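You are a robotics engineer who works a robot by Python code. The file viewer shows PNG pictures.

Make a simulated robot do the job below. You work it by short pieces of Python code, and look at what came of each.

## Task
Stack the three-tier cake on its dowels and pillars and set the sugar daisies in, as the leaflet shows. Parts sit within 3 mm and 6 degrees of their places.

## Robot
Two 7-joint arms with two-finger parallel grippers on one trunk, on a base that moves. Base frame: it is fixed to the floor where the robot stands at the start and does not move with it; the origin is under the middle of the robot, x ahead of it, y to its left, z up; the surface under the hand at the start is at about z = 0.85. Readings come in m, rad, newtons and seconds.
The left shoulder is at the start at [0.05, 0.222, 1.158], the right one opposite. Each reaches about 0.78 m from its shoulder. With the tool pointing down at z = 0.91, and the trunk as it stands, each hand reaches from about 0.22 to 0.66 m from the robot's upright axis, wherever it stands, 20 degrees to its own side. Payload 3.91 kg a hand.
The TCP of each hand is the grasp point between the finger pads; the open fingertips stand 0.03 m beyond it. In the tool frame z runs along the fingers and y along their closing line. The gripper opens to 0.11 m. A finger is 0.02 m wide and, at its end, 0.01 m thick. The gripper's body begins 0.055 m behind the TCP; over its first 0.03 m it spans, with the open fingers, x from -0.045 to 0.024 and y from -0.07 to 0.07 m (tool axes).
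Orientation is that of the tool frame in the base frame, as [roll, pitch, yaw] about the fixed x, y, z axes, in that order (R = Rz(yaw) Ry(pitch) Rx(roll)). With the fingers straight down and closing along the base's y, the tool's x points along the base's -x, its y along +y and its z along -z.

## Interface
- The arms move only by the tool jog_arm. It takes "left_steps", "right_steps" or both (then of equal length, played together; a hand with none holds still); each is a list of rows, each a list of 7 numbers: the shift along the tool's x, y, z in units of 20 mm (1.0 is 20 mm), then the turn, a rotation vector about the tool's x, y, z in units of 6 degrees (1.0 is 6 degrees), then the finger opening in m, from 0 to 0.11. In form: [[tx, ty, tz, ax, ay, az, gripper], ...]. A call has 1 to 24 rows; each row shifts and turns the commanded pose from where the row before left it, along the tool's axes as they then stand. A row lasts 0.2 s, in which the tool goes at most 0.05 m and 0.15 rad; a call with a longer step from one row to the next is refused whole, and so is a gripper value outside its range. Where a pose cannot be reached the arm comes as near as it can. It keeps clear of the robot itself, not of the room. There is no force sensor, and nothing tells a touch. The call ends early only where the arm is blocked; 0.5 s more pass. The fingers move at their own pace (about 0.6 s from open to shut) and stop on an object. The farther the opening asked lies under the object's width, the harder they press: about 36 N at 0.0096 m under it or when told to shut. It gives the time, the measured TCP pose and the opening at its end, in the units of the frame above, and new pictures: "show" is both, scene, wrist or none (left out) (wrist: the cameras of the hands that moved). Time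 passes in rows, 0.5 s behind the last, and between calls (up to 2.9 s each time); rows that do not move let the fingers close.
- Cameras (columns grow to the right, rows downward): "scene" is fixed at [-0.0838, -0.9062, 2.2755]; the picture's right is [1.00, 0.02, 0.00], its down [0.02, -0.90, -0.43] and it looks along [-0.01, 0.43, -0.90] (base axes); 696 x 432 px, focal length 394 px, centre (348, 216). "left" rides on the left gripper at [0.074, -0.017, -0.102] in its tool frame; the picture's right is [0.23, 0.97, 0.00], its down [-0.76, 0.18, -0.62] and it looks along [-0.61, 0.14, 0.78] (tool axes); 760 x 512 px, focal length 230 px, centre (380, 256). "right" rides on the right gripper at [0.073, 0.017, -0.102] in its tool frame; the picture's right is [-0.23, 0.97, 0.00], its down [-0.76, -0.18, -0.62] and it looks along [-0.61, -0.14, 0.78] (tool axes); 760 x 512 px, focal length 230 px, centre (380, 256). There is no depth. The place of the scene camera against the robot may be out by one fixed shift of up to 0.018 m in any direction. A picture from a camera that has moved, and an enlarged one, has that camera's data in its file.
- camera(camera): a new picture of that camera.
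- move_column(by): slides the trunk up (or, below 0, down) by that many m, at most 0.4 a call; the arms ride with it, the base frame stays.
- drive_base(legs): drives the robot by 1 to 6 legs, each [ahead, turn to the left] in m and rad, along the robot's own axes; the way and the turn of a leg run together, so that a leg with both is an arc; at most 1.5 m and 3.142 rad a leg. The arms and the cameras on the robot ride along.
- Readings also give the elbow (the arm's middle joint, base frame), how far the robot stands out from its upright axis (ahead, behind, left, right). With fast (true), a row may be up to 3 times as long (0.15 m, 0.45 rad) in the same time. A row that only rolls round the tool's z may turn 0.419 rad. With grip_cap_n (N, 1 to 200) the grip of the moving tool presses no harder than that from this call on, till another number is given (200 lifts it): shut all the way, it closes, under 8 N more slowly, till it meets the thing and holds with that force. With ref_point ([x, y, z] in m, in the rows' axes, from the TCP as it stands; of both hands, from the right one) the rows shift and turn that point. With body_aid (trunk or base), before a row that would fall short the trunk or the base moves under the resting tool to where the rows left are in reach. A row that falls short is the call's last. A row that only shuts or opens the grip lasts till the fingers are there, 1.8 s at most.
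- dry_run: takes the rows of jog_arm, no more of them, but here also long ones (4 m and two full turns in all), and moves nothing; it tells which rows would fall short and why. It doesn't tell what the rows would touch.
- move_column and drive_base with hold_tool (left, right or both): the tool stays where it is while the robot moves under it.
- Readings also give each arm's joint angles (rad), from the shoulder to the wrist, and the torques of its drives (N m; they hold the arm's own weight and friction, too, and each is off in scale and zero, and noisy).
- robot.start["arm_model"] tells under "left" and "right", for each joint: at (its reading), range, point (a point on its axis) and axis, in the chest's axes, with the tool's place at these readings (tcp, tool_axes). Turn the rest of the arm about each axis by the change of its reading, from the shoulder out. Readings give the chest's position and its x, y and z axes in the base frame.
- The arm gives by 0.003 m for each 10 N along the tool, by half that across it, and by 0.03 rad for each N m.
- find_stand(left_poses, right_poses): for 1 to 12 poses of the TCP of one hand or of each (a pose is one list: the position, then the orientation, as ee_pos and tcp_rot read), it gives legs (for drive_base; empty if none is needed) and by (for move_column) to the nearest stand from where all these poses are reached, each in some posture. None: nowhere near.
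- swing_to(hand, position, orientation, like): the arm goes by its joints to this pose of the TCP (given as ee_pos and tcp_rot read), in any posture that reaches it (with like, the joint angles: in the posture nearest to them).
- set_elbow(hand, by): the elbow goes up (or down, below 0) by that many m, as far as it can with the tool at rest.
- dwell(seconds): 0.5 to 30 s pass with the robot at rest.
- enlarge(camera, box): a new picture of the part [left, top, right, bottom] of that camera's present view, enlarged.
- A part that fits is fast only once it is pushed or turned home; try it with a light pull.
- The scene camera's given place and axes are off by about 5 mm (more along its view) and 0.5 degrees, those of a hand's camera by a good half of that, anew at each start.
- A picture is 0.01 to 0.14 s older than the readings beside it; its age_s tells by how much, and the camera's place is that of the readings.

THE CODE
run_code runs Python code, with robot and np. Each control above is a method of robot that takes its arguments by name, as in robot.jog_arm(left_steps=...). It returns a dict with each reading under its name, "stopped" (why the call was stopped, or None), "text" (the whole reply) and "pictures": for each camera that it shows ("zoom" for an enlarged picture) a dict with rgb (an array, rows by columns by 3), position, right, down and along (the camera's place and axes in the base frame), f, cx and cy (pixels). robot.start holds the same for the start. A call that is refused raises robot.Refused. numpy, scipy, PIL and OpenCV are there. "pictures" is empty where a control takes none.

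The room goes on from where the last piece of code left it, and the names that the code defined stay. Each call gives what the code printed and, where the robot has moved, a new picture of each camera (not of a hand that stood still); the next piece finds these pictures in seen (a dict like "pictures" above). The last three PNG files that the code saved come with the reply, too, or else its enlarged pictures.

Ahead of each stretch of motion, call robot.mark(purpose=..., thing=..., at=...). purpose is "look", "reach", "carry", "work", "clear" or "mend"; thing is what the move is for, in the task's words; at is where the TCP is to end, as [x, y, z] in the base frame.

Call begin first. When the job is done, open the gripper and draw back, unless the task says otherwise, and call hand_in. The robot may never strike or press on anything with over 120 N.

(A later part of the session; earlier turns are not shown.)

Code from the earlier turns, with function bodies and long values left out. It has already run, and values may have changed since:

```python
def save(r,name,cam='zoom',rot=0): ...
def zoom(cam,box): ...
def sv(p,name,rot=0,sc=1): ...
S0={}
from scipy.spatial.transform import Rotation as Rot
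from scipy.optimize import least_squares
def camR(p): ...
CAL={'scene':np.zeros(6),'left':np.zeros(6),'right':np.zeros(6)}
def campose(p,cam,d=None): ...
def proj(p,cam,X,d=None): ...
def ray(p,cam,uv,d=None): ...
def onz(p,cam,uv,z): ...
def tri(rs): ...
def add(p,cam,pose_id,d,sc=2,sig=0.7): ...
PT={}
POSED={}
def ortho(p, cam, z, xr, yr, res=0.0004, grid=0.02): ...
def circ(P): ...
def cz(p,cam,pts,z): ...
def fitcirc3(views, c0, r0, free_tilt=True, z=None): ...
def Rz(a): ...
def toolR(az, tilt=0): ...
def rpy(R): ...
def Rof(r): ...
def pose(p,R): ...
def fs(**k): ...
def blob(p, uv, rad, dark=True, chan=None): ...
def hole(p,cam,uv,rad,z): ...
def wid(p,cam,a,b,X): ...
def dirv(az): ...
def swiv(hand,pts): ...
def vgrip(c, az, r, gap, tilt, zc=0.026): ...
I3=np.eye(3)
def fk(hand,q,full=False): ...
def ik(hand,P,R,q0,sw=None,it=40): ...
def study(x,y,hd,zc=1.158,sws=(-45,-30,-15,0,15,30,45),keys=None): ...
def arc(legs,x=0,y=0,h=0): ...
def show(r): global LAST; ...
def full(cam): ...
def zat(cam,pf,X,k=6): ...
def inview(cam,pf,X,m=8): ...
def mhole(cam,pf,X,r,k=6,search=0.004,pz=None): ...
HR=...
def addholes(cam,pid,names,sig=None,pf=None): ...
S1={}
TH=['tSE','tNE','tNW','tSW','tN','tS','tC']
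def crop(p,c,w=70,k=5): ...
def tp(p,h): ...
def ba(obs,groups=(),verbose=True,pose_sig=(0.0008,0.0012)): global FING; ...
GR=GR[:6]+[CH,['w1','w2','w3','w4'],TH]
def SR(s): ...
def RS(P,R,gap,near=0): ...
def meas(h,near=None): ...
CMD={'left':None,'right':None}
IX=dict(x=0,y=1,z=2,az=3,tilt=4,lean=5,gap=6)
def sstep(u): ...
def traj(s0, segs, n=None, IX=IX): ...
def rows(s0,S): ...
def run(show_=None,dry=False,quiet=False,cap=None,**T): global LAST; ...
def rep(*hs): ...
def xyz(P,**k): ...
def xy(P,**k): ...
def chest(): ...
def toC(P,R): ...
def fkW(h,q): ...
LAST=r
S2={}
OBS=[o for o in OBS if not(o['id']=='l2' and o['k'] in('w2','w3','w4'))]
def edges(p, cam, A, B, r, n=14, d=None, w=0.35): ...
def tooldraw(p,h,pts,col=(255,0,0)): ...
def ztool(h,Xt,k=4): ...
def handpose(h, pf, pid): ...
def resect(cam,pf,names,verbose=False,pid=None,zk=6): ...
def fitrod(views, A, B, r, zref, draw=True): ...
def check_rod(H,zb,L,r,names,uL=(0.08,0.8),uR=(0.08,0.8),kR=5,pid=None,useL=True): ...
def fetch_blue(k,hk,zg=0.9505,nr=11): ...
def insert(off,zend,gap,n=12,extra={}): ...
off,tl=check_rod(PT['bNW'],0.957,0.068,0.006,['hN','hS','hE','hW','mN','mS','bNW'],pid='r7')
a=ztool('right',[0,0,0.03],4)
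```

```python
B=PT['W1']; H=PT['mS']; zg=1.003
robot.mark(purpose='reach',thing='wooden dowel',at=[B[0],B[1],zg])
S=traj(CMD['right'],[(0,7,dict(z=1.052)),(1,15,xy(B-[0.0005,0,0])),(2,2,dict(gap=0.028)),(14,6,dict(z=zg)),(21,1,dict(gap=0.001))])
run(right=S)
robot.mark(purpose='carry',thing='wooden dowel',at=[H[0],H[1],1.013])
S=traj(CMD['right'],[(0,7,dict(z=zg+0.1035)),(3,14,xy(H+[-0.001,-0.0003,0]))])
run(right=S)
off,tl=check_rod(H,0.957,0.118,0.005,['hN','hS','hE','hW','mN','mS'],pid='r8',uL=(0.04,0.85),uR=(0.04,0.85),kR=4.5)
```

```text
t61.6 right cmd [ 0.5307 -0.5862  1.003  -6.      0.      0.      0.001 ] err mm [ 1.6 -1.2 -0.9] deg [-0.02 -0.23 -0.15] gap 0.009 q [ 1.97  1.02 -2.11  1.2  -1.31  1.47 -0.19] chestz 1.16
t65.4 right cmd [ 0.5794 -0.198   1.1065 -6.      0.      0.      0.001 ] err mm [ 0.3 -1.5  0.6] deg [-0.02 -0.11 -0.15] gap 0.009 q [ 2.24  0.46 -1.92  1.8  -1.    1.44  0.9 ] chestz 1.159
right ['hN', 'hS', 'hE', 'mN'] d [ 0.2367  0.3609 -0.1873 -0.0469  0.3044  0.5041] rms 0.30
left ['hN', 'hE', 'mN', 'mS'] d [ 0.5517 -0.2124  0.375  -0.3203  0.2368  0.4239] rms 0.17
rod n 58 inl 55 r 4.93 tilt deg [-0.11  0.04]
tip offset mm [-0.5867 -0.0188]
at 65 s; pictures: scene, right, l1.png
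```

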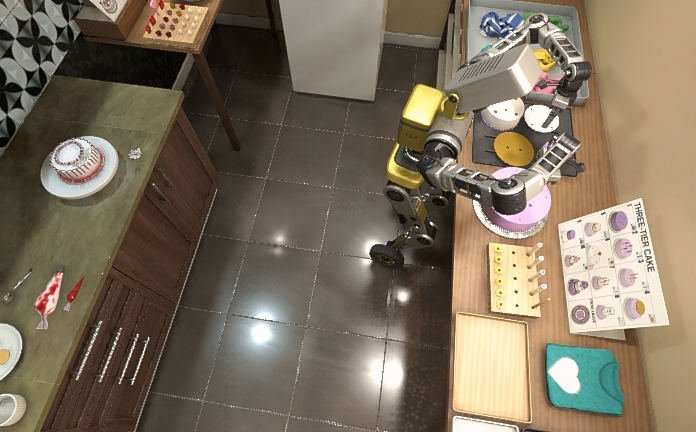

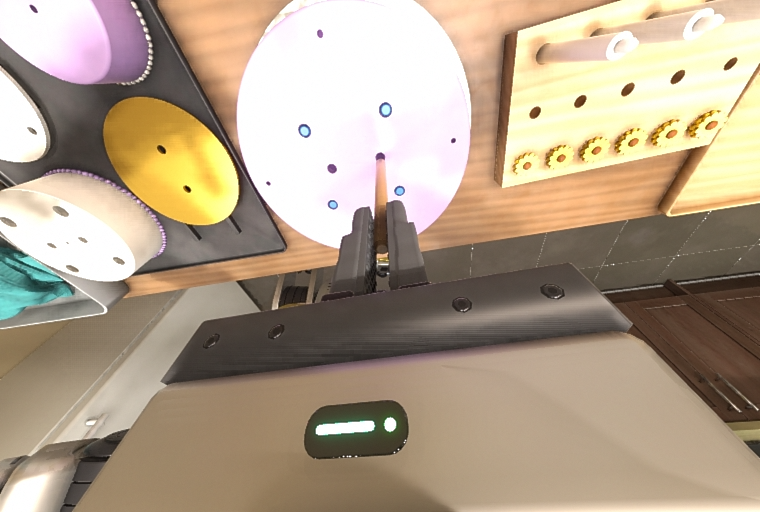

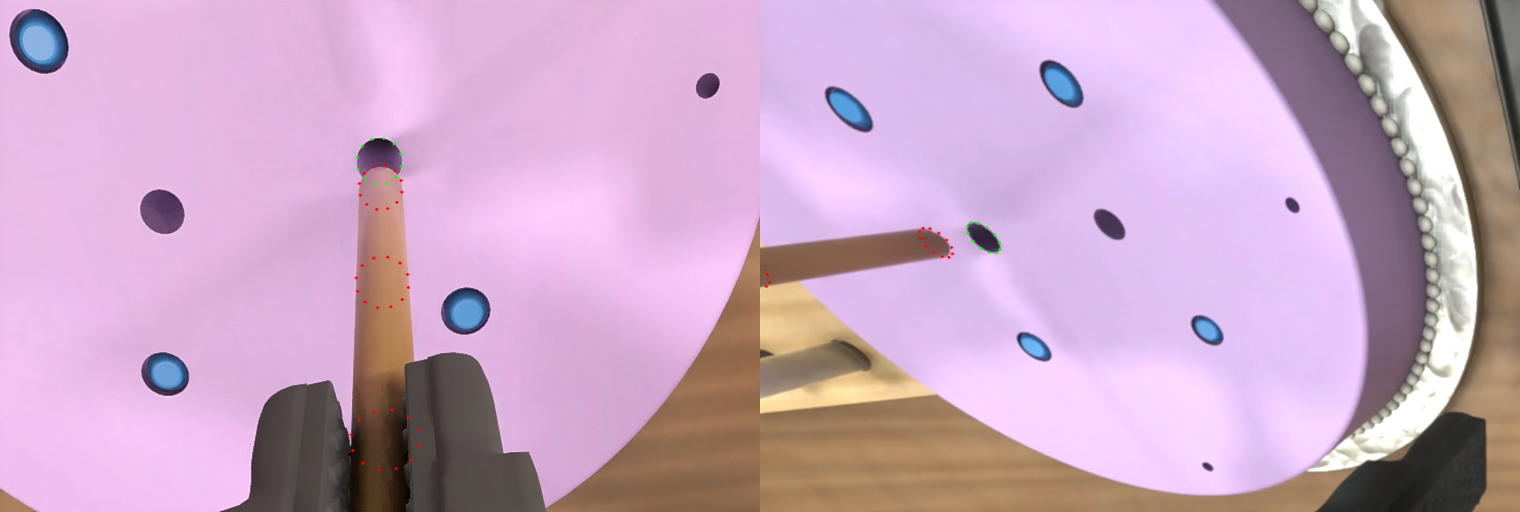

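```python
insert(off,1.013,0.026,n=13)
a=ztool('right',[0,0,0.03],3); sv(a,'l2.png',0,1)
```

```text
t68.5 right cmd [ 0.58  -0.198  1.013 -6.     0.     0.     0.026] err mm [-1.   0.2  1.1] deg [-0.02 -0.23 -0.15] gap 0.0256 q [ 2.08  0.45 -2.02  1.9  -1.18  1.25  0.98] chestz 1.159
at 69 s; pictures: scene, right, l2.png
```

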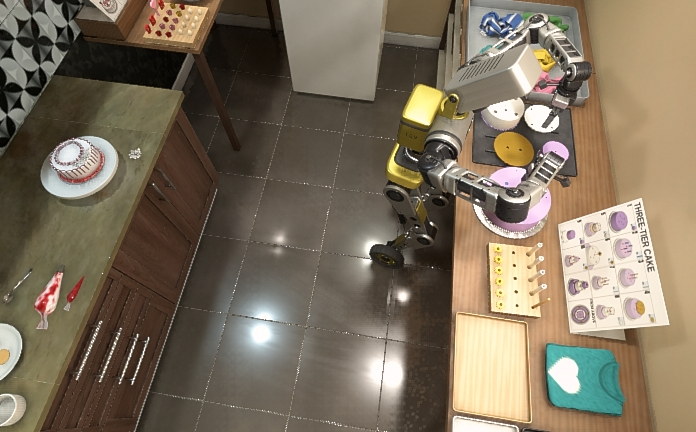

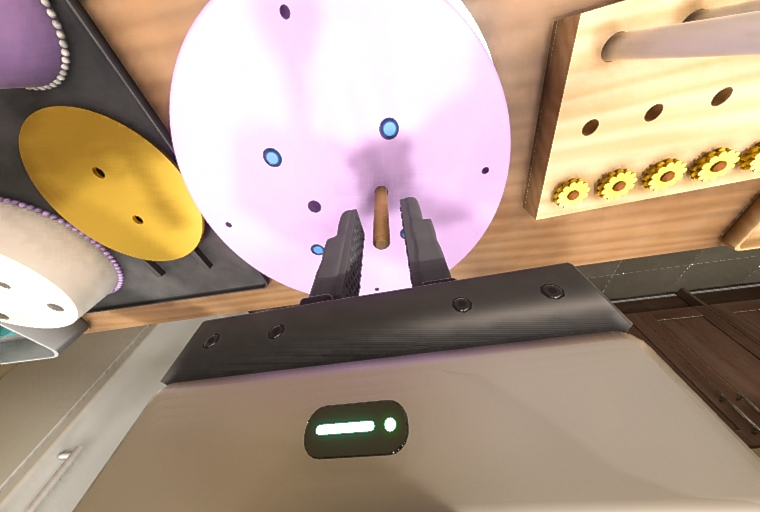

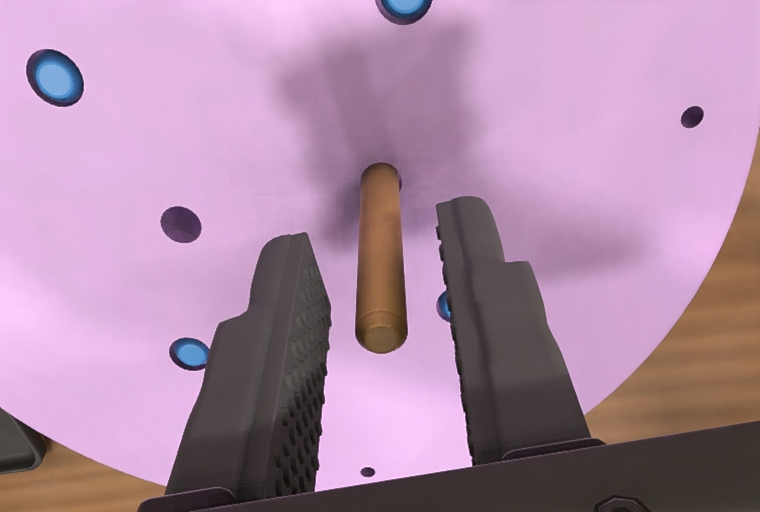

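```python
def zon(p,cam,uv,P,d=None):
    o,v=ray(p,cam,uv,d); t=(P[:2]-o[:2])@v[:2]/(v[:2]@v[:2]); return o+t*v
pr=full('right'); dR=resect('right',pr,['hN','hS','hE','hW','mN'],True); print('top',zon(a,'right',(382,338),PT['mS'],dR))
B=PT['W2']; H=PT['mN']; zg=1.003
S1_=traj(CMD['right'],[(0,5,dict(z=1.058)),(4,14,xy(B-[0.0005,0,0])),(16,6,dict(z=zg)),(23,1,dict(gap=0.001))])
S2_=traj(S1_[-1],[(0,8,dict(z=zg+0.1035)),(3,5,dict(x=0.545)),(5,16,dict(y=H[1]-0.0003)),(17,6,dict(x=H[0]-0.0005))])
def clr(S,P): 
    Q=np.vstack([np.linspace(S[i,:2],S[i+1,:2],10) for i in range(len(S)-1)]); return np.linalg.norm(Q-P[:2],axis=1).min()
print({k:round(clr(S2_,PT[k]),3) for k in ['P1','P2','P3','P4','mS']}); print(np.round(S2_[:,:3],3).T)
ok=run(dry=True,right=np.vstack([S1_,S2_])); sv(a,'l1.png',0,0.2)
```

```text
right ['hN', 'hS', 'hW', 'mN'] d [-0.5478 -1.081  -0.1939  0.0136  0.06    0.3986] rms 0.36
top [ 0.5805 -0.1974  1.0101]
{'P1': np.float64(0.062), 'P2': np.float64(0.056), 'P3': np.float64(0.051), 'P4': np.float64(0.046), 'mS': np.float64(0.034)}
[[ 0.585  0.585  0.585  0.581  0.571  0.559  0.549  0.545  0.545  0.545  0.545  0.545  0.545  0.545  0.545  0.545  0.545  0.548  0.555  0.566  0.576  0.584
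   0.586]
 [-0.592 -0.592 -0.592 -0.592 -0.592 -0.588 -0.575 -0.554 -0.526 -0.492 -0.453 -0.411 -0.367 -0.323 -0.281 -0.242 -0.208 -0.18  -0.159 -0.147 -0.142 -0.142
  -0.142]
 [ 1.007  1.018  1.035  1.055  1.075  1.091  1.103  1.106  1.106  1.106  1.106  1.106  1.106  1.106  1.106  1.106  1.106  1.106  1.106  1.106  1.106  1.106
   1.106]]
dry 47 every row is in reach
at 69 s; pictures: scene, l1.png
```

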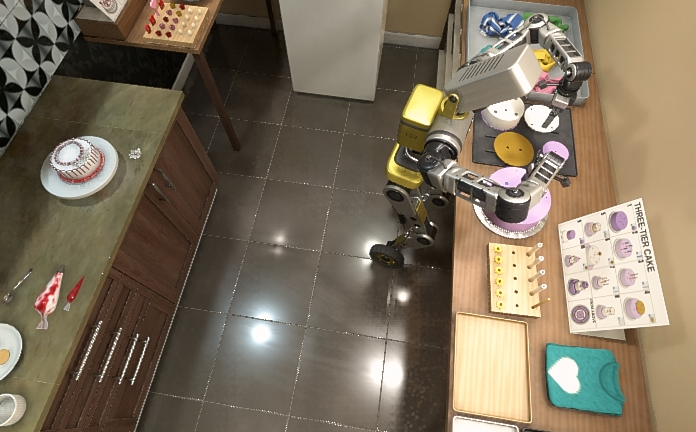

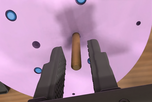

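```python
robot.mark(purpose='reach',thing='wooden dowel',at=[B[0],B[1],zg]); run(right=S1_)
robot.mark(purpose='carry',thing='wooden dowel',at=[H[0],H[1],1.013])
S2_=traj(CMD['right'],[(0,7,dict(z=zg+0.1035)),(3,5,dict(x=0.545)),(5,16,dict(y=H[1]-0.0003)),(17,6,dict(x=H[0]-0.0005))]); run(right=S2_)
off,tl=check_rod(H,0.957,0.118,0.005,['hN','hS','hE','hW','mN'],pid='r9',uL=(0.04,0.85),uR=(0.04,0.85),kR=4.5)
```

```text
t73.8 right cmd [ 0.5854 -0.5921  1.003  -6.      0.      0.      0.001 ] err mm [ 0.8 -0.7 -0.5] deg [-0.02 -0.23 -0.15] gap 0.0087 q [ 1.86  0.8  -2.07  0.88 -1.23  1.48 -0.28] chestz 1.1606
t78.7 right cmd [ 0.5864 -0.1424  1.1065 -6.      0.      0.      0.001 ] err mm [1.4 0.2 0.3] deg [-0.02 -0.23 -0.15] gap 0.0087 q [ 2.24  0.3  -1.88  1.74 -0.95  1.41  0.99] chestz 1.156
right ['hN', 'hS', 'hE'] d [-0.4731  0.0179 -0.7593  0.0113  0.7264 -1.6454] rms 0.32
left ['hN', 'hE', 'mN'] d [ 0.5834 -0.1787  0.4293 -0.3056  0.2112  0.5152] rms 0.13
rod n 76 inl 55 r 4.94 tilt deg [0.15 0.02]
tip offset mm [0.2935 0.5512]
at 79 s; pictures: scene, right, l1.png
```

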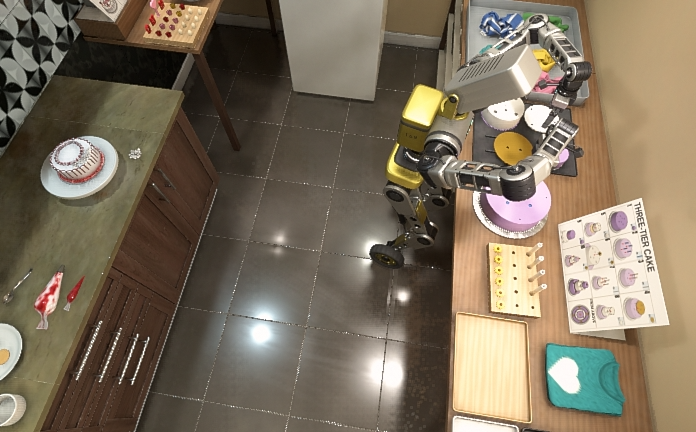

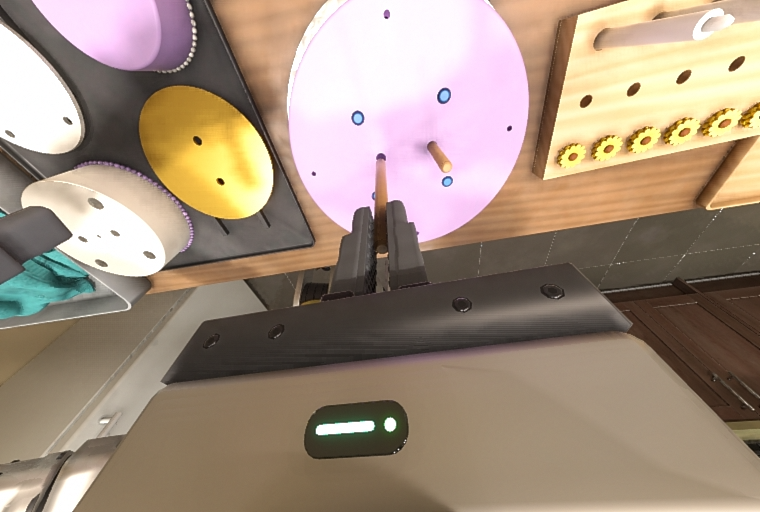

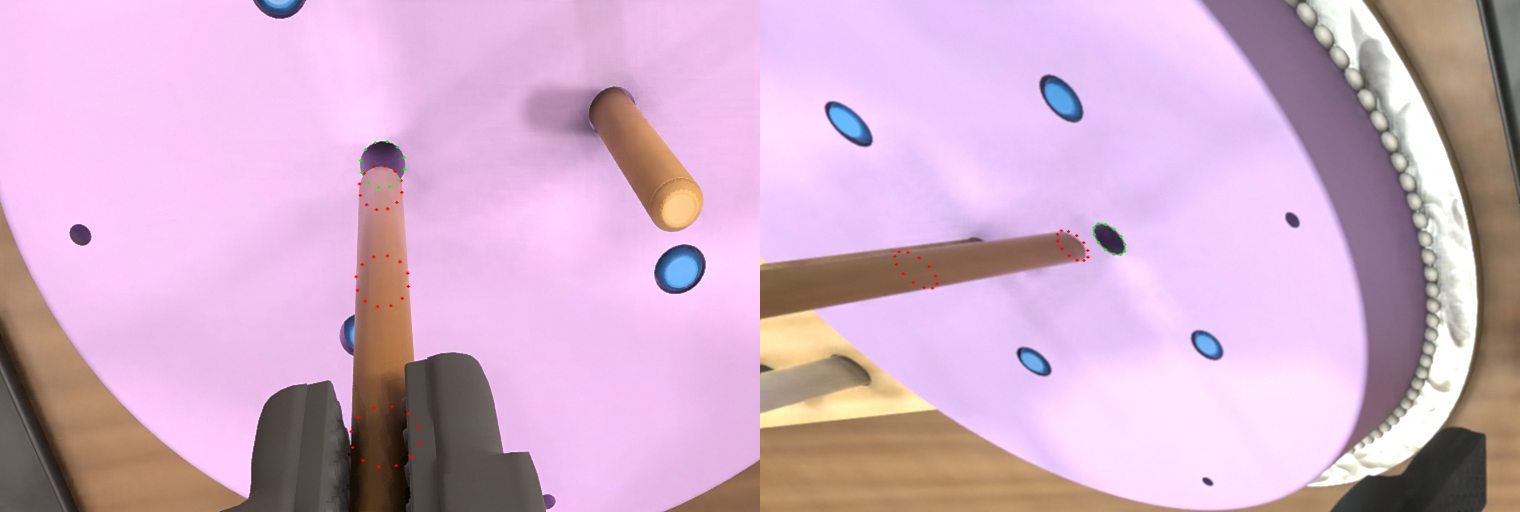

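```python
pr9=full('right'); G9=zat('right',pr9,[0.58,0.11,0.86],4.5)
insert(off,1.0125,0.026,n=13)
a=ztool('right',[0,0.01,0.03],3); sv(a,'l1.png',0,1)
sv(G9,'l2.png',0,2)
ps=full('scene'); SG=zat('scene',ps,[0.62,0.1,0.86],6); sv(SG,'l3.png',0,2)
```

```text
t81.8 right cmd [ 0.5861 -0.1429  1.0125 -6.      0.      0.      0.026 ] err mm [ 0.9 -0.9  1.2] deg [-0.02 -0.11 -0.15] gap 0.0257 q [ 2.11  0.28 -2.01  1.85 -1.11  1.2   1.07] chestz 1.1579
at 82 s; pictures: scene, right, l1.png, l2.png, l3.png
```

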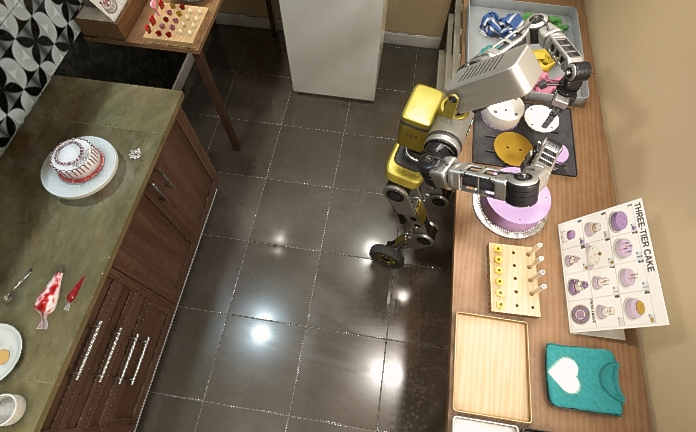

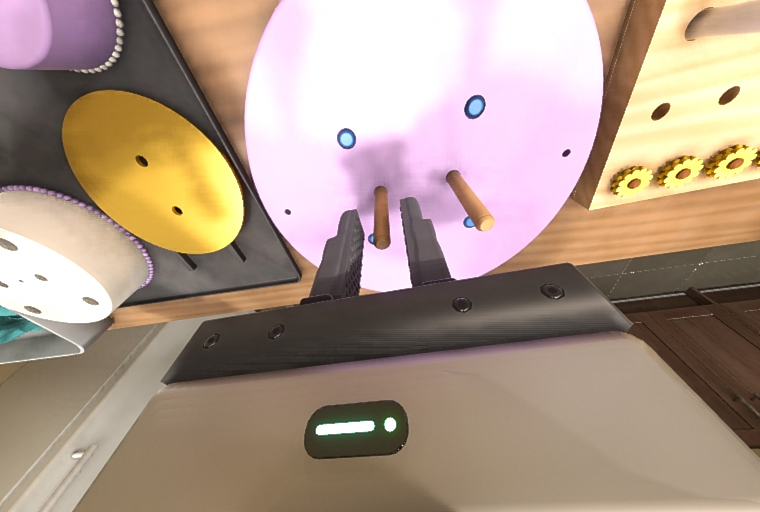

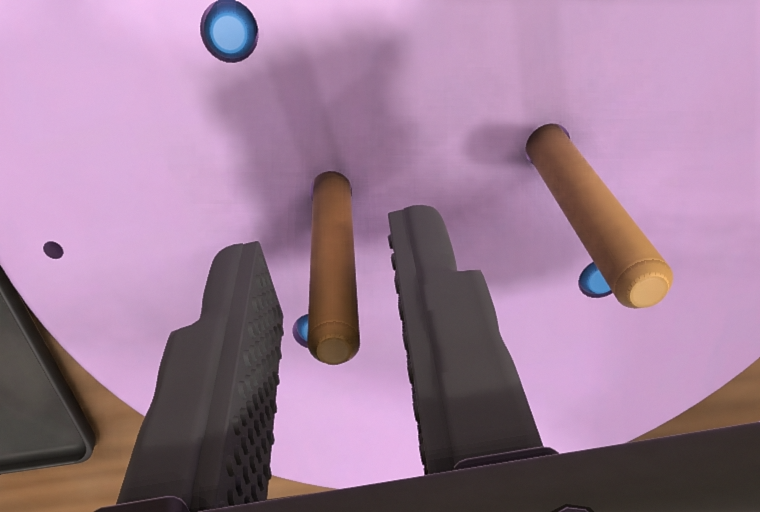

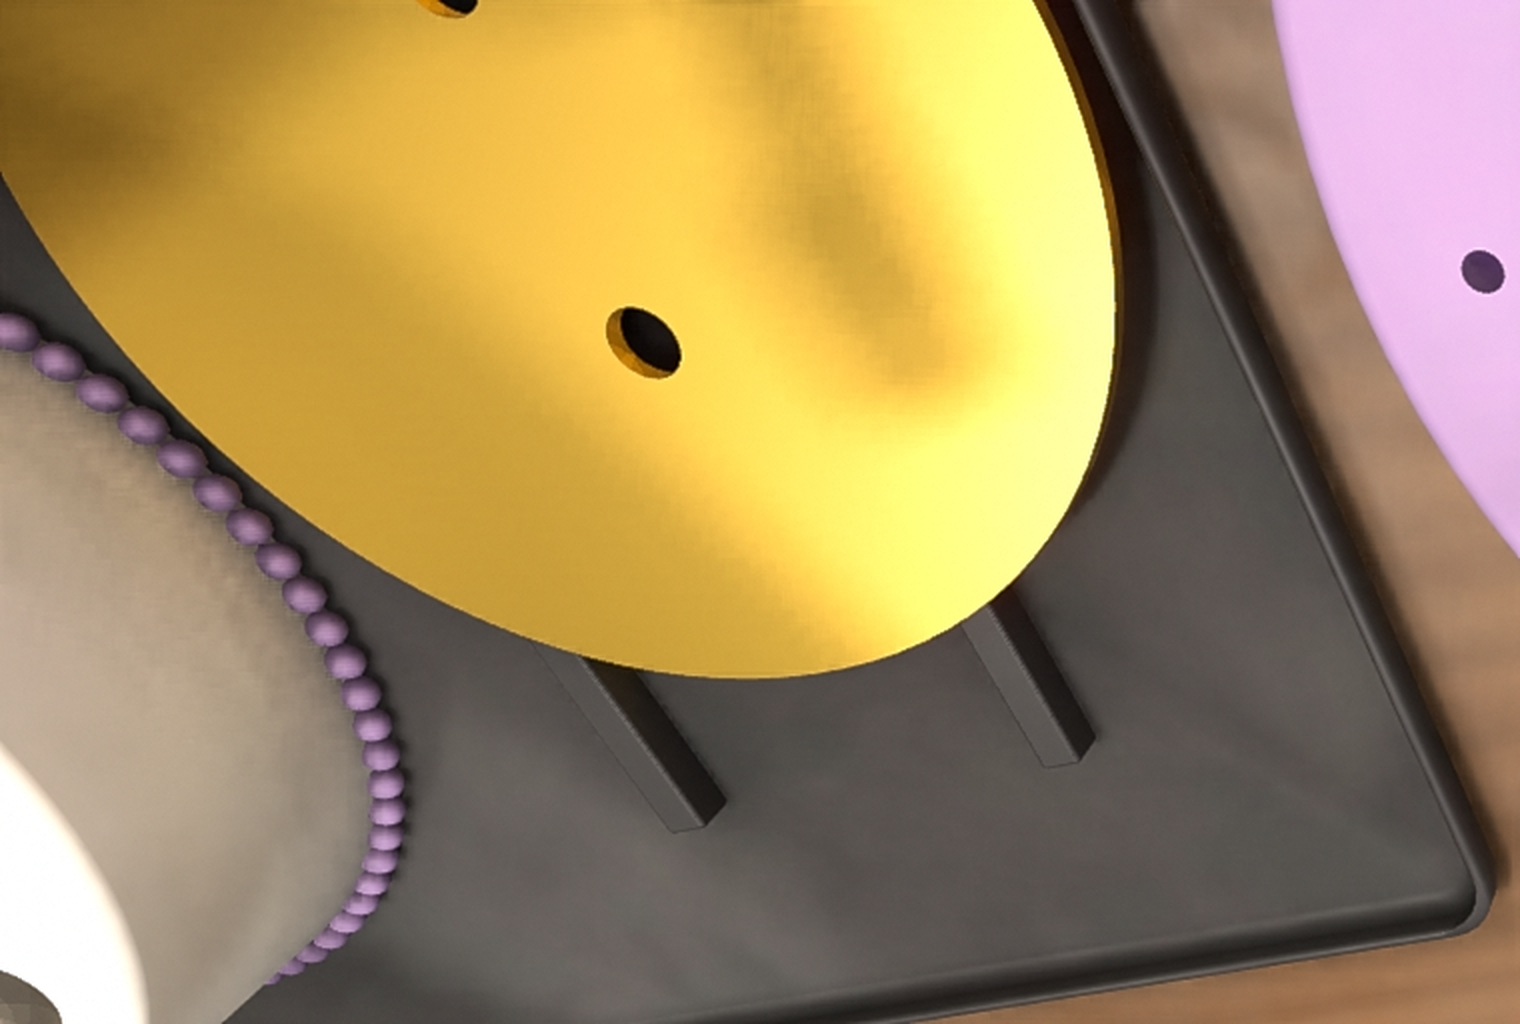

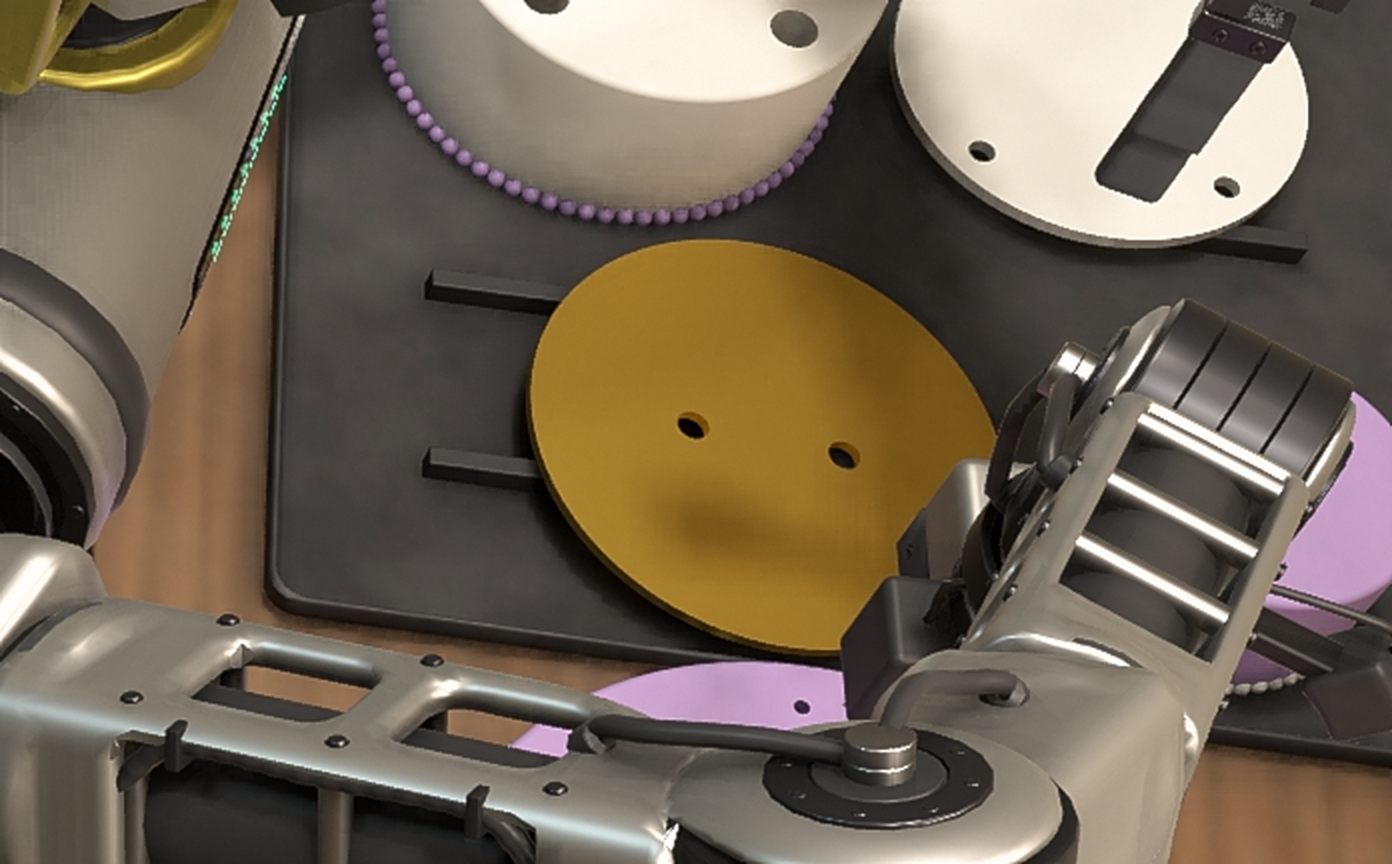

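```python
pr=full('right'); dR=resect('right',pr,['hN','hS'],True)
print('tops',zon(a,'right',(334,349),PT['mN'],dR),zon(a,'right',(648,290),PT['mS'],dR))
add(G9,'right','r9',dict(r1n=(1044,767),r1s=(1079,762),r1b=(1096,740),r2n=(672,832),r2s=(706,826),r2b=(727,801),g1=(644,343)),sig=0.8)
add(S0['R4'],'right','r0',dict(r1b=(748,109),r1s=(804,127),r1n=(853,124),r2b=(1306,64),r2s=(1370,83),r2n=(1421,79)),sig=1)
add(S0['L4'],'left','l0',dict(r1b=(868,168),r1s=(877,194),r1n=(913,207)),sig=1)
add(SG,'scene','s',dict(r1n=(429,448),r1s=(430,462),r1b=(422,478),r2n=(432,270),r2s=(433,284),r2b=(425,299)),sig=0.8)
GR2=GR+[['r1n','r1s','r2n','r2s'],['r1b','r2b']]
sd=ba(OBS,GR2)
for k in ['r1n','r1s','r1b','r2n','r2s','r2b','g1','g2','mN','mS','tC','top','w1','c1b']: print(k,PT[k],sd[k])
def rim(p,cam,c,r,n=(0,0,1),angs=range(0,360,6),d=None,w=0.002,pick='max'):
    from scipy.ndimage import map_coordinates,gaussian_filter1d
    g=p['rgb'].astype('f4'); n=np.array(n,float)/np.linalg.norm(n); out=[]
    for t in angs:
        u=dirv(t); u=u-n*(u@n); u/=np.linalg.norm(u)
        a_,b_=proj(p,cam,c+u*(r-w),d),proj(p,cam,c+u*(r+w),d); m=int(np.linalg.norm(b_-a_)*4)+2; Q=a_+(b_-a_)*np.linspace(0,1,m)[:,None]
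        if Q.min()<2 or (Q>np.array(g.shape[1::-1])-2).any() or m<8: continue
        V=np.array([map_coordinates(g[...,k],[Q[:,1]-.5,Q[:,0]-.5],order=1) for k in range(3)])
        G=np.linalg.norm(gaussian_filter1d(V,3,axis=1,order=1,mode='nearest'),axis=0); i=G.argmax()
        if 1<i<m-2 and G[i]>2: out.append(Q[i])
    return out
def fitdisc(V,c0,r0,n0=(0,0),fix_r=False,tilt_sig=1):
    O=np.array([o for o,v in V]); D=np.array([v for o,v in V])
    def res(x):
        n=np.r_[x[4:6],1]; X=O+D*(((x[:3]-O)@n)/(D@n))[:,None]
        return np.r_[(np.linalg.norm(X-x[:3],axis=1)-x[3])/0.0001,(x[3]-r0)/(0.00002 if fix_r else 0.01),(x[4:6]-n0)/tilt_sig,(x[:3]-c0)/0.01]
    s=least_squares(res,np.r_[c0,r0,n0],loss='cauchy',f_scale=2,x_scale=0.001); e=s.fun[:len(V)]
    return s.x,len(V),int((np.abs(e)<3).sum())
gc=(PT['g1']+PT['g2'])/2; V=[]
for p,cam,pid in [(S2['L'],'left','l2'),(G9,'right','r9'),(S0['L4'],'left','l0'),(S0['R4'],'right','r0'),(S1['sc'],'scene',None)]:
    d=CAL[cam]+(POSED[pid] if pid else 0); V+=[ray(p,cam,uv,d) for uv in rim(p,cam,gc,0.088,(0.098,-0.01,1),d=d)]
GD=fitdisc(V,gc,0.088,(0.098,-0.01)); print(GD)
sv(a,'l1.png',0,0.2)
```

```text
right ['hN', 'hS'] d [-0.3684 -1.1938 -0.6393  0.5136 -0.2789  0.4665] rms 0.10
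tops [ 0.5869 -0.1422  1.0107] [ 0.5804 -0.1977  1.0101]
scene [0.0106 0.0059 0.0013 0.0024 0.0088 0.0003] sd [0.0016 0.0013 0.0021 0.0007 0.0009 0.0011]
left [ 0.0013  0.0017 -0.0001 -0.0013  0.0009 -0.0043] sd [0.0002 0.0004 0.0007 0.001  0.001  0.001 ]
right [-0.0011  0.0006  0.0026 -0.001   0.0009  0.0011] sd [0.0002 0.0003 0.0006 0.0007 0.0008 0.0009]
rms 0.4347929350079848 bad []
fing [0.0096 0.0554 0.03  ] [ 0.1 -0.   0.1  0.  -0.4 -0.1 -0.1 -0.3 -0.   0.  -0.3  0.7  0.2  0.1  0.  -0.3]
r1n [0.52   0.0945 0.8619] [0.0005 0.0006 0.0008]
r1s [0.5189 0.0877 0.8619] [0.0005 0.0005 0.0008]
r1b [0.5188 0.0875 0.8532] [0.0005 0.0006 0.0009]
r2n [0.5316 0.1737 0.8619] [0.0005 0.0007 0.0008]
r2s [0.5306 0.1666 0.8619] [0.0005 0.0007 0.0008]
r2b [0.5307 0.1666 0.8532] [0.0005 0.0007 0.0009]
g1 [0.6137 0.1019 0.8674] [0.0005 0.0005 0.0008]
g2 [0.6688 0.0937 0.8619] [0.0005 0.0005 0.0008]
mN [ 0.5867 -0.142   0.9407] [0.0003 0.0003 0.0007]
mS [ 0.5802 -0.1977  0.9407] [0.0003 0.0003 0.0007]
tC [0.6138 0.2874 0.9227] [0.0006 0.0008 0.0008]
top [0.7918 0.0557 0.9076] [0.0006 0.0005 0.0008]
w1 [0.7556 0.3148 0.8679] [0.0008 0.001  0.001 ]
c1b [ 0.4655 -0.348   0.8492] [0.0004 0.0004 0.0008]
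(array([ 0.6414,  0.0978,  0.8648,  0.0882,  0.094 , -0.0132]), 232, 220)
at 82 s; pictures: l1.png
```

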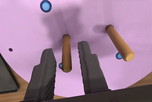

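```python
OX=dict(x=0,y=1,z=2,az=3,sl=4,sr=5,rx=6,ry=7)
def pair(o,r,gl,gr,tl,tr,zc):
    # o: disc state (centre xy, contact height, azimuth of the left hand, radial stand-off left/right, small tilts rx, ry)
    out={}; T=Rot.from_euler('xy',[o[6],o[7]],degrees=True).as_matrix() if len(o)>6 else I3
    for h,az,g,t,s in (('left',o[3],gl,tl,o[4]),('right',o[3]+180,gr,tr,o[5])):
        R=toolR(az+180,t); rho=np.sqrt(r*r-(g/2+0.0003)**2)+s
        P=rho*dirv(az)-R@np.array([0.0098,0,zc])
        out[h]=RS(np.array(o[:3])+T@P,T@R,g,az+180 if h=='left' else az-180)
    return out
def pairtraj(O,*g):
    L=[pair(o,*g) for o in O]; return {h:np.array([l[h] for l in L]) for h in ('left','right')}
def sim(T,hd,sw={'left':20,'right':15},base=(0.251,0.026,1.158),step=4):
    for h,S in T.items():
        q=np.array([1.5,0.3,-1.7,1.6,-1.5,1.5,0]); print(h)
        for s in list(S[::step])+[S[-1]]:
            q,e,m=ik(h,Rz(-hd)@(s[:3]-base),Rz(-hd)@SR(s),q,sw[h]); print('  ',np.round(s[:4],3),np.round(q,2),'e%.3f m%.2f/%d'%(e,m.min(),m.argmin()+1))
gG=(0.0882,0.10,0.07,10,10,0.026)
o0=np.array([0.6117,0.1022,0.862,-8.4,0,0,0,0])
O=traj(o0,[(0,14,dict(z=1.03)),(4,20,dict(x=0.5835,y=-0.17,az=83.4))],IX=OX)
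T=pairtraj(np.vstack([o0,O]),*gG)
for hd in (-6,): sim(T,hd)
```

```text
left
   [  0.697   0.09    0.886 171.6  ] [ 1.68  0.45 -2.    1.56 -1.31  1.28 -2.16] e0.000 m0.56/3
   [  0.697   0.09    0.918 171.6  ] [ 1.74  0.46 -1.98  1.59 -1.26  1.33 -2.16] e0.000 m0.58/3
   [  0.696   0.077   0.989 180.366] [ 1.88  0.46 -1.93  1.6  -1.13  1.42 -2.  ] e0.000 m0.59/6
   [  0.682   0.042   1.046 203.316] [ 1.97  0.42 -1.87  1.6  -1.03  1.44 -1.55] e0.000 m0.57/6
   [  0.647  -0.008   1.054 231.684] [ 1.99  0.34 -1.81  1.69 -1.05  1.33 -0.88] e0.000 m0.67/6
   [  0.609  -0.06    1.054 254.634] [ 1.98  0.22 -1.74  1.74 -1.14  1.27 -0.28] e0.000 m0.62/2
   [  0.593  -0.084   1.054 263.4  ] [ 1.97  0.14 -1.71  1.74 -1.18  1.26 -0.04] e0.000 m0.54/2
   [  0.593  -0.084   1.054 263.4  ] [ 1.97  0.14 -1.71  1.74 -1.18  1.26 -0.04] e0.000 m0.54/2
right
   [ 0.518  0.116  0.886 -8.4  ] [ 1.63 -0.25 -1.89  1.82 -1.75  1.32  2.15] e0.000 m0.15/2
   [ 0.518  0.116  0.918 -8.4  ] [ 1.69 -0.23 -1.82  1.84 -1.68  1.37  2.13] e0.000 m0.17/2
   [0.514 0.076 0.989 0.366] [ 1.82 -0.05 -1.66  2.03 -1.55  1.44  1.97] e0.000 m0.35/2
   [ 0.515 -0.029  1.046 23.316] [ 1.95  0.41 -1.58  2.32 -1.39  1.41  1.4 ] e0.000 m0.19/4
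   [ 0.534 -0.15   1.054 51.684] [ 2.22  0.94 -1.9   2.39 -1.23  1.29  0.37] e0.000 m0.12/4
   [ 0.561 -0.236  1.054 74.634] [ 2.49  1.11 -2.3   2.23 -1.12  1.31 -0.47] e0.000 m0.27/3
   [ 0.573 -0.264  1.054 83.4  ] [ 2.54  1.13 -2.38  2.13 -1.09  1.34 -0.76] e0.000 m0.18/3
   [ 0.573 -0.264  1.054 83.4  ] [ 2.54  1.13 -2.38  2.13 -1.09  1.34 -0.76] e0.000 m0.18/3
at 82 s; pictures: none, as the robot has not moved
```

```python
gW=(0.0835,0.10,0.08,15,15,0.03)
oW=np.array([0.6138,0.2874,0.89,81.6,0,0,0,0])
OW=traj(oW,[(0,14,dict(z=1.06)),(4,20,dict(x=0.5835,y=-0.17,az=83.4))],IX=OX)
sim(pairtraj(np.vstack([oW,OW]),*gW),-3,step=12)
robot.mark(purpose='clear',thing='wooden dowel',at=[CMD['right'][0],CMD['right'][1],1.065])
run(right=traj(CMD['right'],[(0,5,dict(z=1.065))]))
def turn(deg,**k):
    global LAST
    c0,A0=chest(); h0=np.arctan2(A0[1,0],A0[0,0])
    r=robot.drive_base(legs=[[k.pop('ahead',0.0),float(np.radians(deg))]],**k); LAST=r
    c1,A1=chest(); print('stopped',r['stopped'],'chest',c1,np.degrees(np.arctan2(A1[1,0],A1[0,0])))
    return c0,A0,c1,A1
def ride(c0,A0,c1,A1):
    D=A1@A0.T; da=np.degrees(np.arctan2(D[1,0],D[0,0]))
    for h in CMD:
        s=CMD[h]; P=D@(s[:3]-c0)+c1; s[:2]=P[:2]; s[3]+=da
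    rep('left','right')
robot.mark(purpose='reach',thing='gold board',at=[0.518,0.116,0.886])
ride(*turn(20))
```

```text
left
   [  0.626   0.37    0.916 261.6  ] [ 2.48  1.34 -2.8   1.92 -1.24  1.12 -1.33] e0.000 m-0.24/3
   [  0.615   0.212   1.078 262.222] [ 2.52  1.   -2.32  2.1  -0.93  1.25 -0.81] e0.000 m0.24/3
   [  0.593  -0.087   1.086 263.4  ] [ 2.01  0.13 -1.66  1.69 -1.11  1.23 -0.11] e0.000 m0.53/2
   [  0.593  -0.087   1.086 263.4  ] [ 2.01  0.13 -1.66  1.69 -1.11  1.23 -0.11] e0.000 m0.53/2
right
   [ 0.601  0.198  0.916 81.6  ] [ 1.65 -0.22 -1.83  1.45 -1.51  1.04  0.19] e0.000 m0.18/2
   [ 0.591  0.04   1.078 82.222] [ 1.97  0.35 -1.62  1.93 -1.21  1.26  0.08] e0.000 m0.58/4
   [ 0.573 -0.26   1.086 83.4  ] [ 2.86  1.16 -2.64  2.13 -0.94  1.34 -0.83] e0.000 m-0.08/3
   [ 0.573 -0.26   1.086 83.4  ] [ 2.86  1.16 -2.64  2.13 -0.94  1.34 -0.83] e0.000 m-0.08/3
t83.4 right cmd [ 0.5861 -0.1429  1.065  -6.      0.      0.      0.026 ] err mm [ 0.5 -0.2  0.1] deg [-0.02 -0.11 -0.15] gap 0.0257 q [ 2.2   0.3  -1.95  1.81 -1.01  1.3   1.02] chestz 1.1583
stopped None chest [0.2509 0.026  1.1582] -2.9748456779378625
t85.2 left cmd [  0.6322   0.2333   1.12   175.047    0.       0.       0.11  ] err mm [0.2 1.3 0. ] deg [ 0.16 -0.06 -0.15] gap 0.1103 q [ 2.1   0.98 -1.68  1.98 -1.17  1.76 -2.14] chestz 1.1582
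t85.2 right cmd [ 0.6238 -0.0177  1.065  14.047   0.      0.      0.026 ] err mm [0.6 0.5 0.1] deg [ 0.05 -0.06 -0.03] gap 0.0257 q [ 2.2   0.3  -1.95  1.81 -1.01  1.3   1.02] chestz 1.1582
at 85 s; pictures: scene, right, left
```

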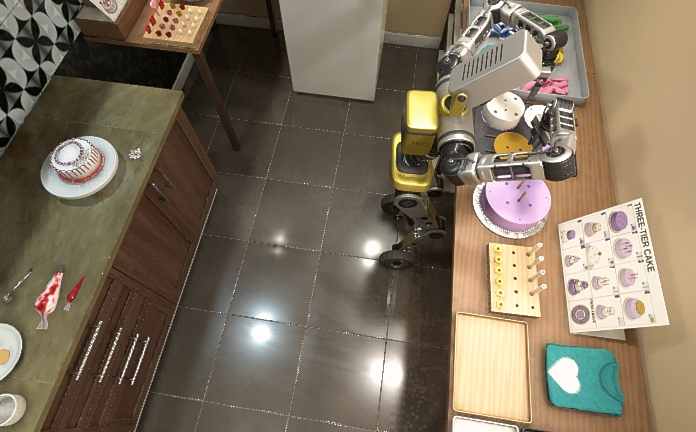

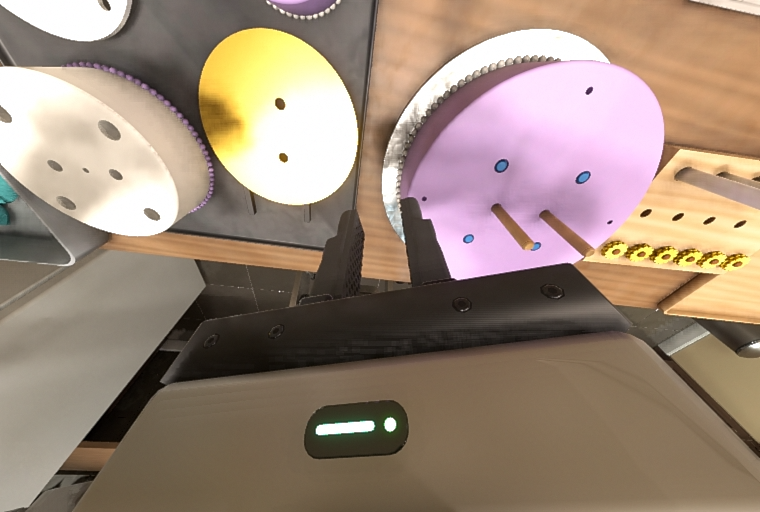

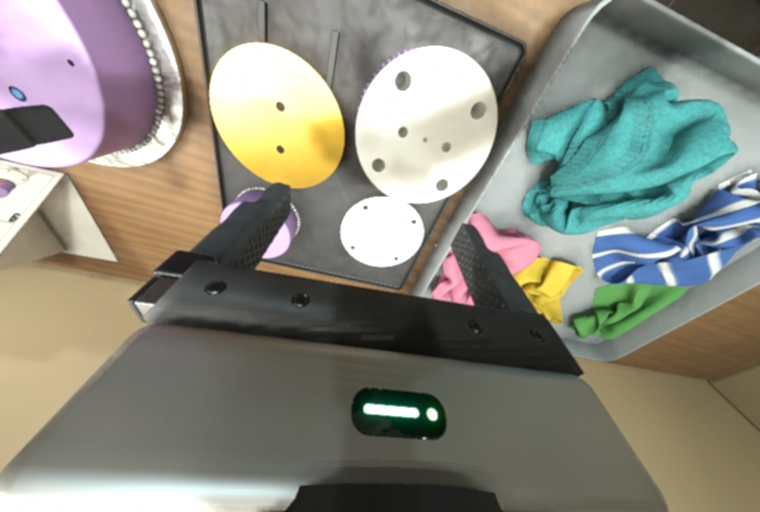

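```python
pl=full('left'); pr=full('right')
PT['tNW']=2*PT['tC']-PT['tSE']; HR['tN']=HR['tS']=0.0059
addholes('left','l3',TH+['w1','w2','w3','w4','hN'],pf=pl); addholes('right','r10',TH+['hN','hE','hS'],pf=pr)
sd=ba(OBS,GR2)
for h,p,pid in (('left',pl,'l3'),('right',pr,'r10')): print(h,(handpose(h,p,pid)-CMD[h])[:6]*[1e3,1e3,1e3,1,1,1])
for k in TH+['g1','g2','r1b']: print(k,PT[k])
gc=(PT['g1']+PT['g2'])/2; UA=-8.4; u=dirv(UA)
gl=gc-0.03*u
# left: vertical, 4 mm outside the rim, tips 2 mm over the floor
rho=np.sqrt(0.0882**2*0.9956**2-0.0503**2)
Lpre=np.r_[(gc+(rho+0.004+0.0098)*u)[:2],0.8552+0.03,UA+180,0,0,0.10]
Rpre=pair([gl[0],gl[1],0.862,UA,0,0.007],*gG)['right']; print(Lpre,Rpre)
def st(s,keys=('x','y','z','az','tilt','lean','gap')): return {k:s[IX[k]] for k in keys}
TL=traj(CMD['left'],[(2,10,st(Lpre,('x','y','az','gap','tilt','lean'))),(4,14,dict(z=Lpre[2]+0.004))])
TR=traj(CMD['right'],[(0,6,dict(x=Rpre[0])),(1,10,st(Rpre,('y','az','tilt','lean','gap'))),(4,14,dict(z=Rpre[2]+0.004))])
run(dry=True,left=TL,right=TR)
Lpush=Lpre.copy(); Lpush[:3]-=0.034*u
o0=np.array([gl[0],gl[1],0.862,UA,-0.002,-0.002,0,0])
O=traj(o0,[(0,14,dict(z=1.03)),(4,22,dict(y=-0.17,az=83.4)),(4,10,dict(x=0.64)),(14,12,dict(x=0.5835))],IX=OX)
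for tl_,tr_ in ((10,10),(8,8),(5,5)):
    T=pairtraj(np.vstack([o0,O]),0.0882,0.10,0.07,tl_,tr_,0.026)
    r=robot.dry_run(left_steps=rows(CMD['left'],np.vstack([TL[2::3],Lpush,T['left'][::2]])).tolist(),right_steps=rows(CMD['right'],np.vstack([TR[2::3],Rpre,T['right'][::2]])).tolist()); print(tl_,r['text'])
sv(a,'l1.png',0,0.2)
```

```text
left tSE [-0. -1.] r 8.02 e 1.05 REJ
left tNE [ 0.5 -0.3] r 8.50 e 0.07 
left tNW [-0.2 -4.7] r 5.37 e 2.59 REJ
left tSW [ 0.5 -0.5] r 8.53 e 0.07 
left tN [ 0.5 -1.7] r 4.64 e 3.92 REJ
left tS [-1.4 -1.8] r 4.20 e 1.09 REJ
left tC [ 0.5 -0.3] r 2.63 e 0.11 
left w1 [0.6 0.1] r 4.56 e 0.12 
left w2 [0.8 0.1] r 4.45 e 0.27 
left w3 [ 0.7 -0. ] r 4.47 e 0.44 
left w4 [0.8 0.1] r 4.40 e 0.67 REJ
left hN [ 0.7 -1.2] r 2.68 e 0.07 
right tSE [-0.2 -1.5] r 8.56 e 0.30 
right tNW [ 0.1 -2.4] r 8.46 e 1.96 REJ
right tSW [ 0.3 -1.7] r 8.55 e 0.11 
right tN [ 0.2 -3. ] r 4.81 e 3.53 REJ
right tS [ 0.  -2.4] r 5.45 e 0.77 REJ
right tC [-0.  -1.8] r 2.69 e 0.15 
right hN [ 0.5 -0.1] r 2.67 e 0.12 
right hE [-0.1  0.8] r 2.71 e 0.04 
right hS [0.9 1.5] r 2.66 e 0.06 
scene [0.0105 0.0063 0.0018 0.0026 0.009  0.0003] sd [0.0015 0.0012 0.0018 0.0007 0.0008 0.0009]
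left [ 0.0013  0.0017 -0.0001 -0.0015  0.0008 -0.004 ] sd [0.0002 0.0004 0.0006 0.0009 0.0009 0.0009]
right [-0.0011  0.0006  0.0025 -0.001   0.0008  0.0013] sd [0.0002 0.0003 0.0006 0.0006 0.0008 0.0008]
rms 0.42672099896274596 bad []
fing [0.0096 0.0555 0.03  ] [ 0.2 -0.   0.2  0.  -0.5 -0.2 -0.2 -0.4 -0.1  0.1 -0.4  0.8  0.3  0.1  0.1 -0.3]
left [ 0.7359  0.9583  0.2259  0.1956 -0.1596 -0.1469]
right [ 2.1884  0.5458 -0.0168  0.0955 -0.1445 -0.049 ]
tSE [0.6515 0.2366 0.9227]
tNE [0.6645 0.3247 0.9227]
tNW [0.5761 0.338  0.9227]
tSW [0.5633 0.2497 0.9227]
tN [0.618  0.3149 0.9227]
tS [0.6098 0.2595 0.9227]
tC [0.6139 0.2872 0.9227]
g1 [0.6137 0.1018 0.8675]
g2 [0.6689 0.0936 0.862 ]
r1b [0.5189 0.0874 0.8533]
[  0.7262   0.0852   0.8852 171.6      0.       0.       0.1   ] [ 0.5107  0.117   0.8859 -8.4    10.      0.      0.07  ]
dry 18 every row is in reach
10 every row is in reach
8 every row is in reach
5 every row is in reach
at 85 s; pictures: scene, l1.png
```

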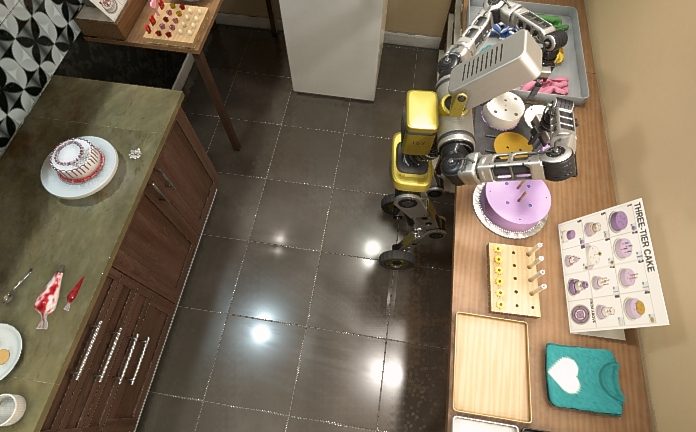

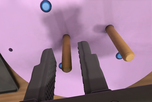

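```python
Rpre=pair([gl[0],gl[1],0.862,UA,0,0.025],*gG)['right']
TL=traj(CMD['left'],[(2,10,st(Lpre,('x','y','az','gap','tilt','lean'))),(4,15,dict(z=Lpre[2]+0.003))])
TR=traj(CMD['right'],[(0,7,dict(x=Rpre[0])),(1,10,st(Rpre,('y','az','tilt','lean','gap'))),(4,15,dict(z=Rpre[2]+0.003))])
def camc(h,s): return s[:3]+SR(s)@np.array([0.081,0.02 if h=='right' else -0.02,-0.112])
print('cam gap',min(np.linalg.norm(camc('left',a_)-camc('right',b_)) for a_,b_ in zip(TL,TR)))
robot.mark(purpose='reach',thing='gold board',at=Lpre[:3].tolist())
run(left=TL,right=TR)
```

```text
cam gap 0.08161546369642465
t90.5 left cmd [  0.7262   0.0852   0.8882 171.6      0.       0.       0.1   ] err mm [ 1.2  1.  -0.9] deg [ 0.23 -0.11  0.03] gap 0.1006 q [ 1.6   0.4  -1.88  1.52 -1.52  1.27 -2.13] chestz 1.1591
t90.5 right cmd [ 0.4929  0.1196  0.8889 -8.4    10.      0.      0.07  ] err mm [-0.1 -0.5 -0.2] deg [ 0.15 -0.2  -0.09] gap 0.0696 q [ 1.52 -0.21 -1.83  1.89 -1.83  1.46  2.24] chestz 1.1591
at 91 s; pictures: scene, right, left
```

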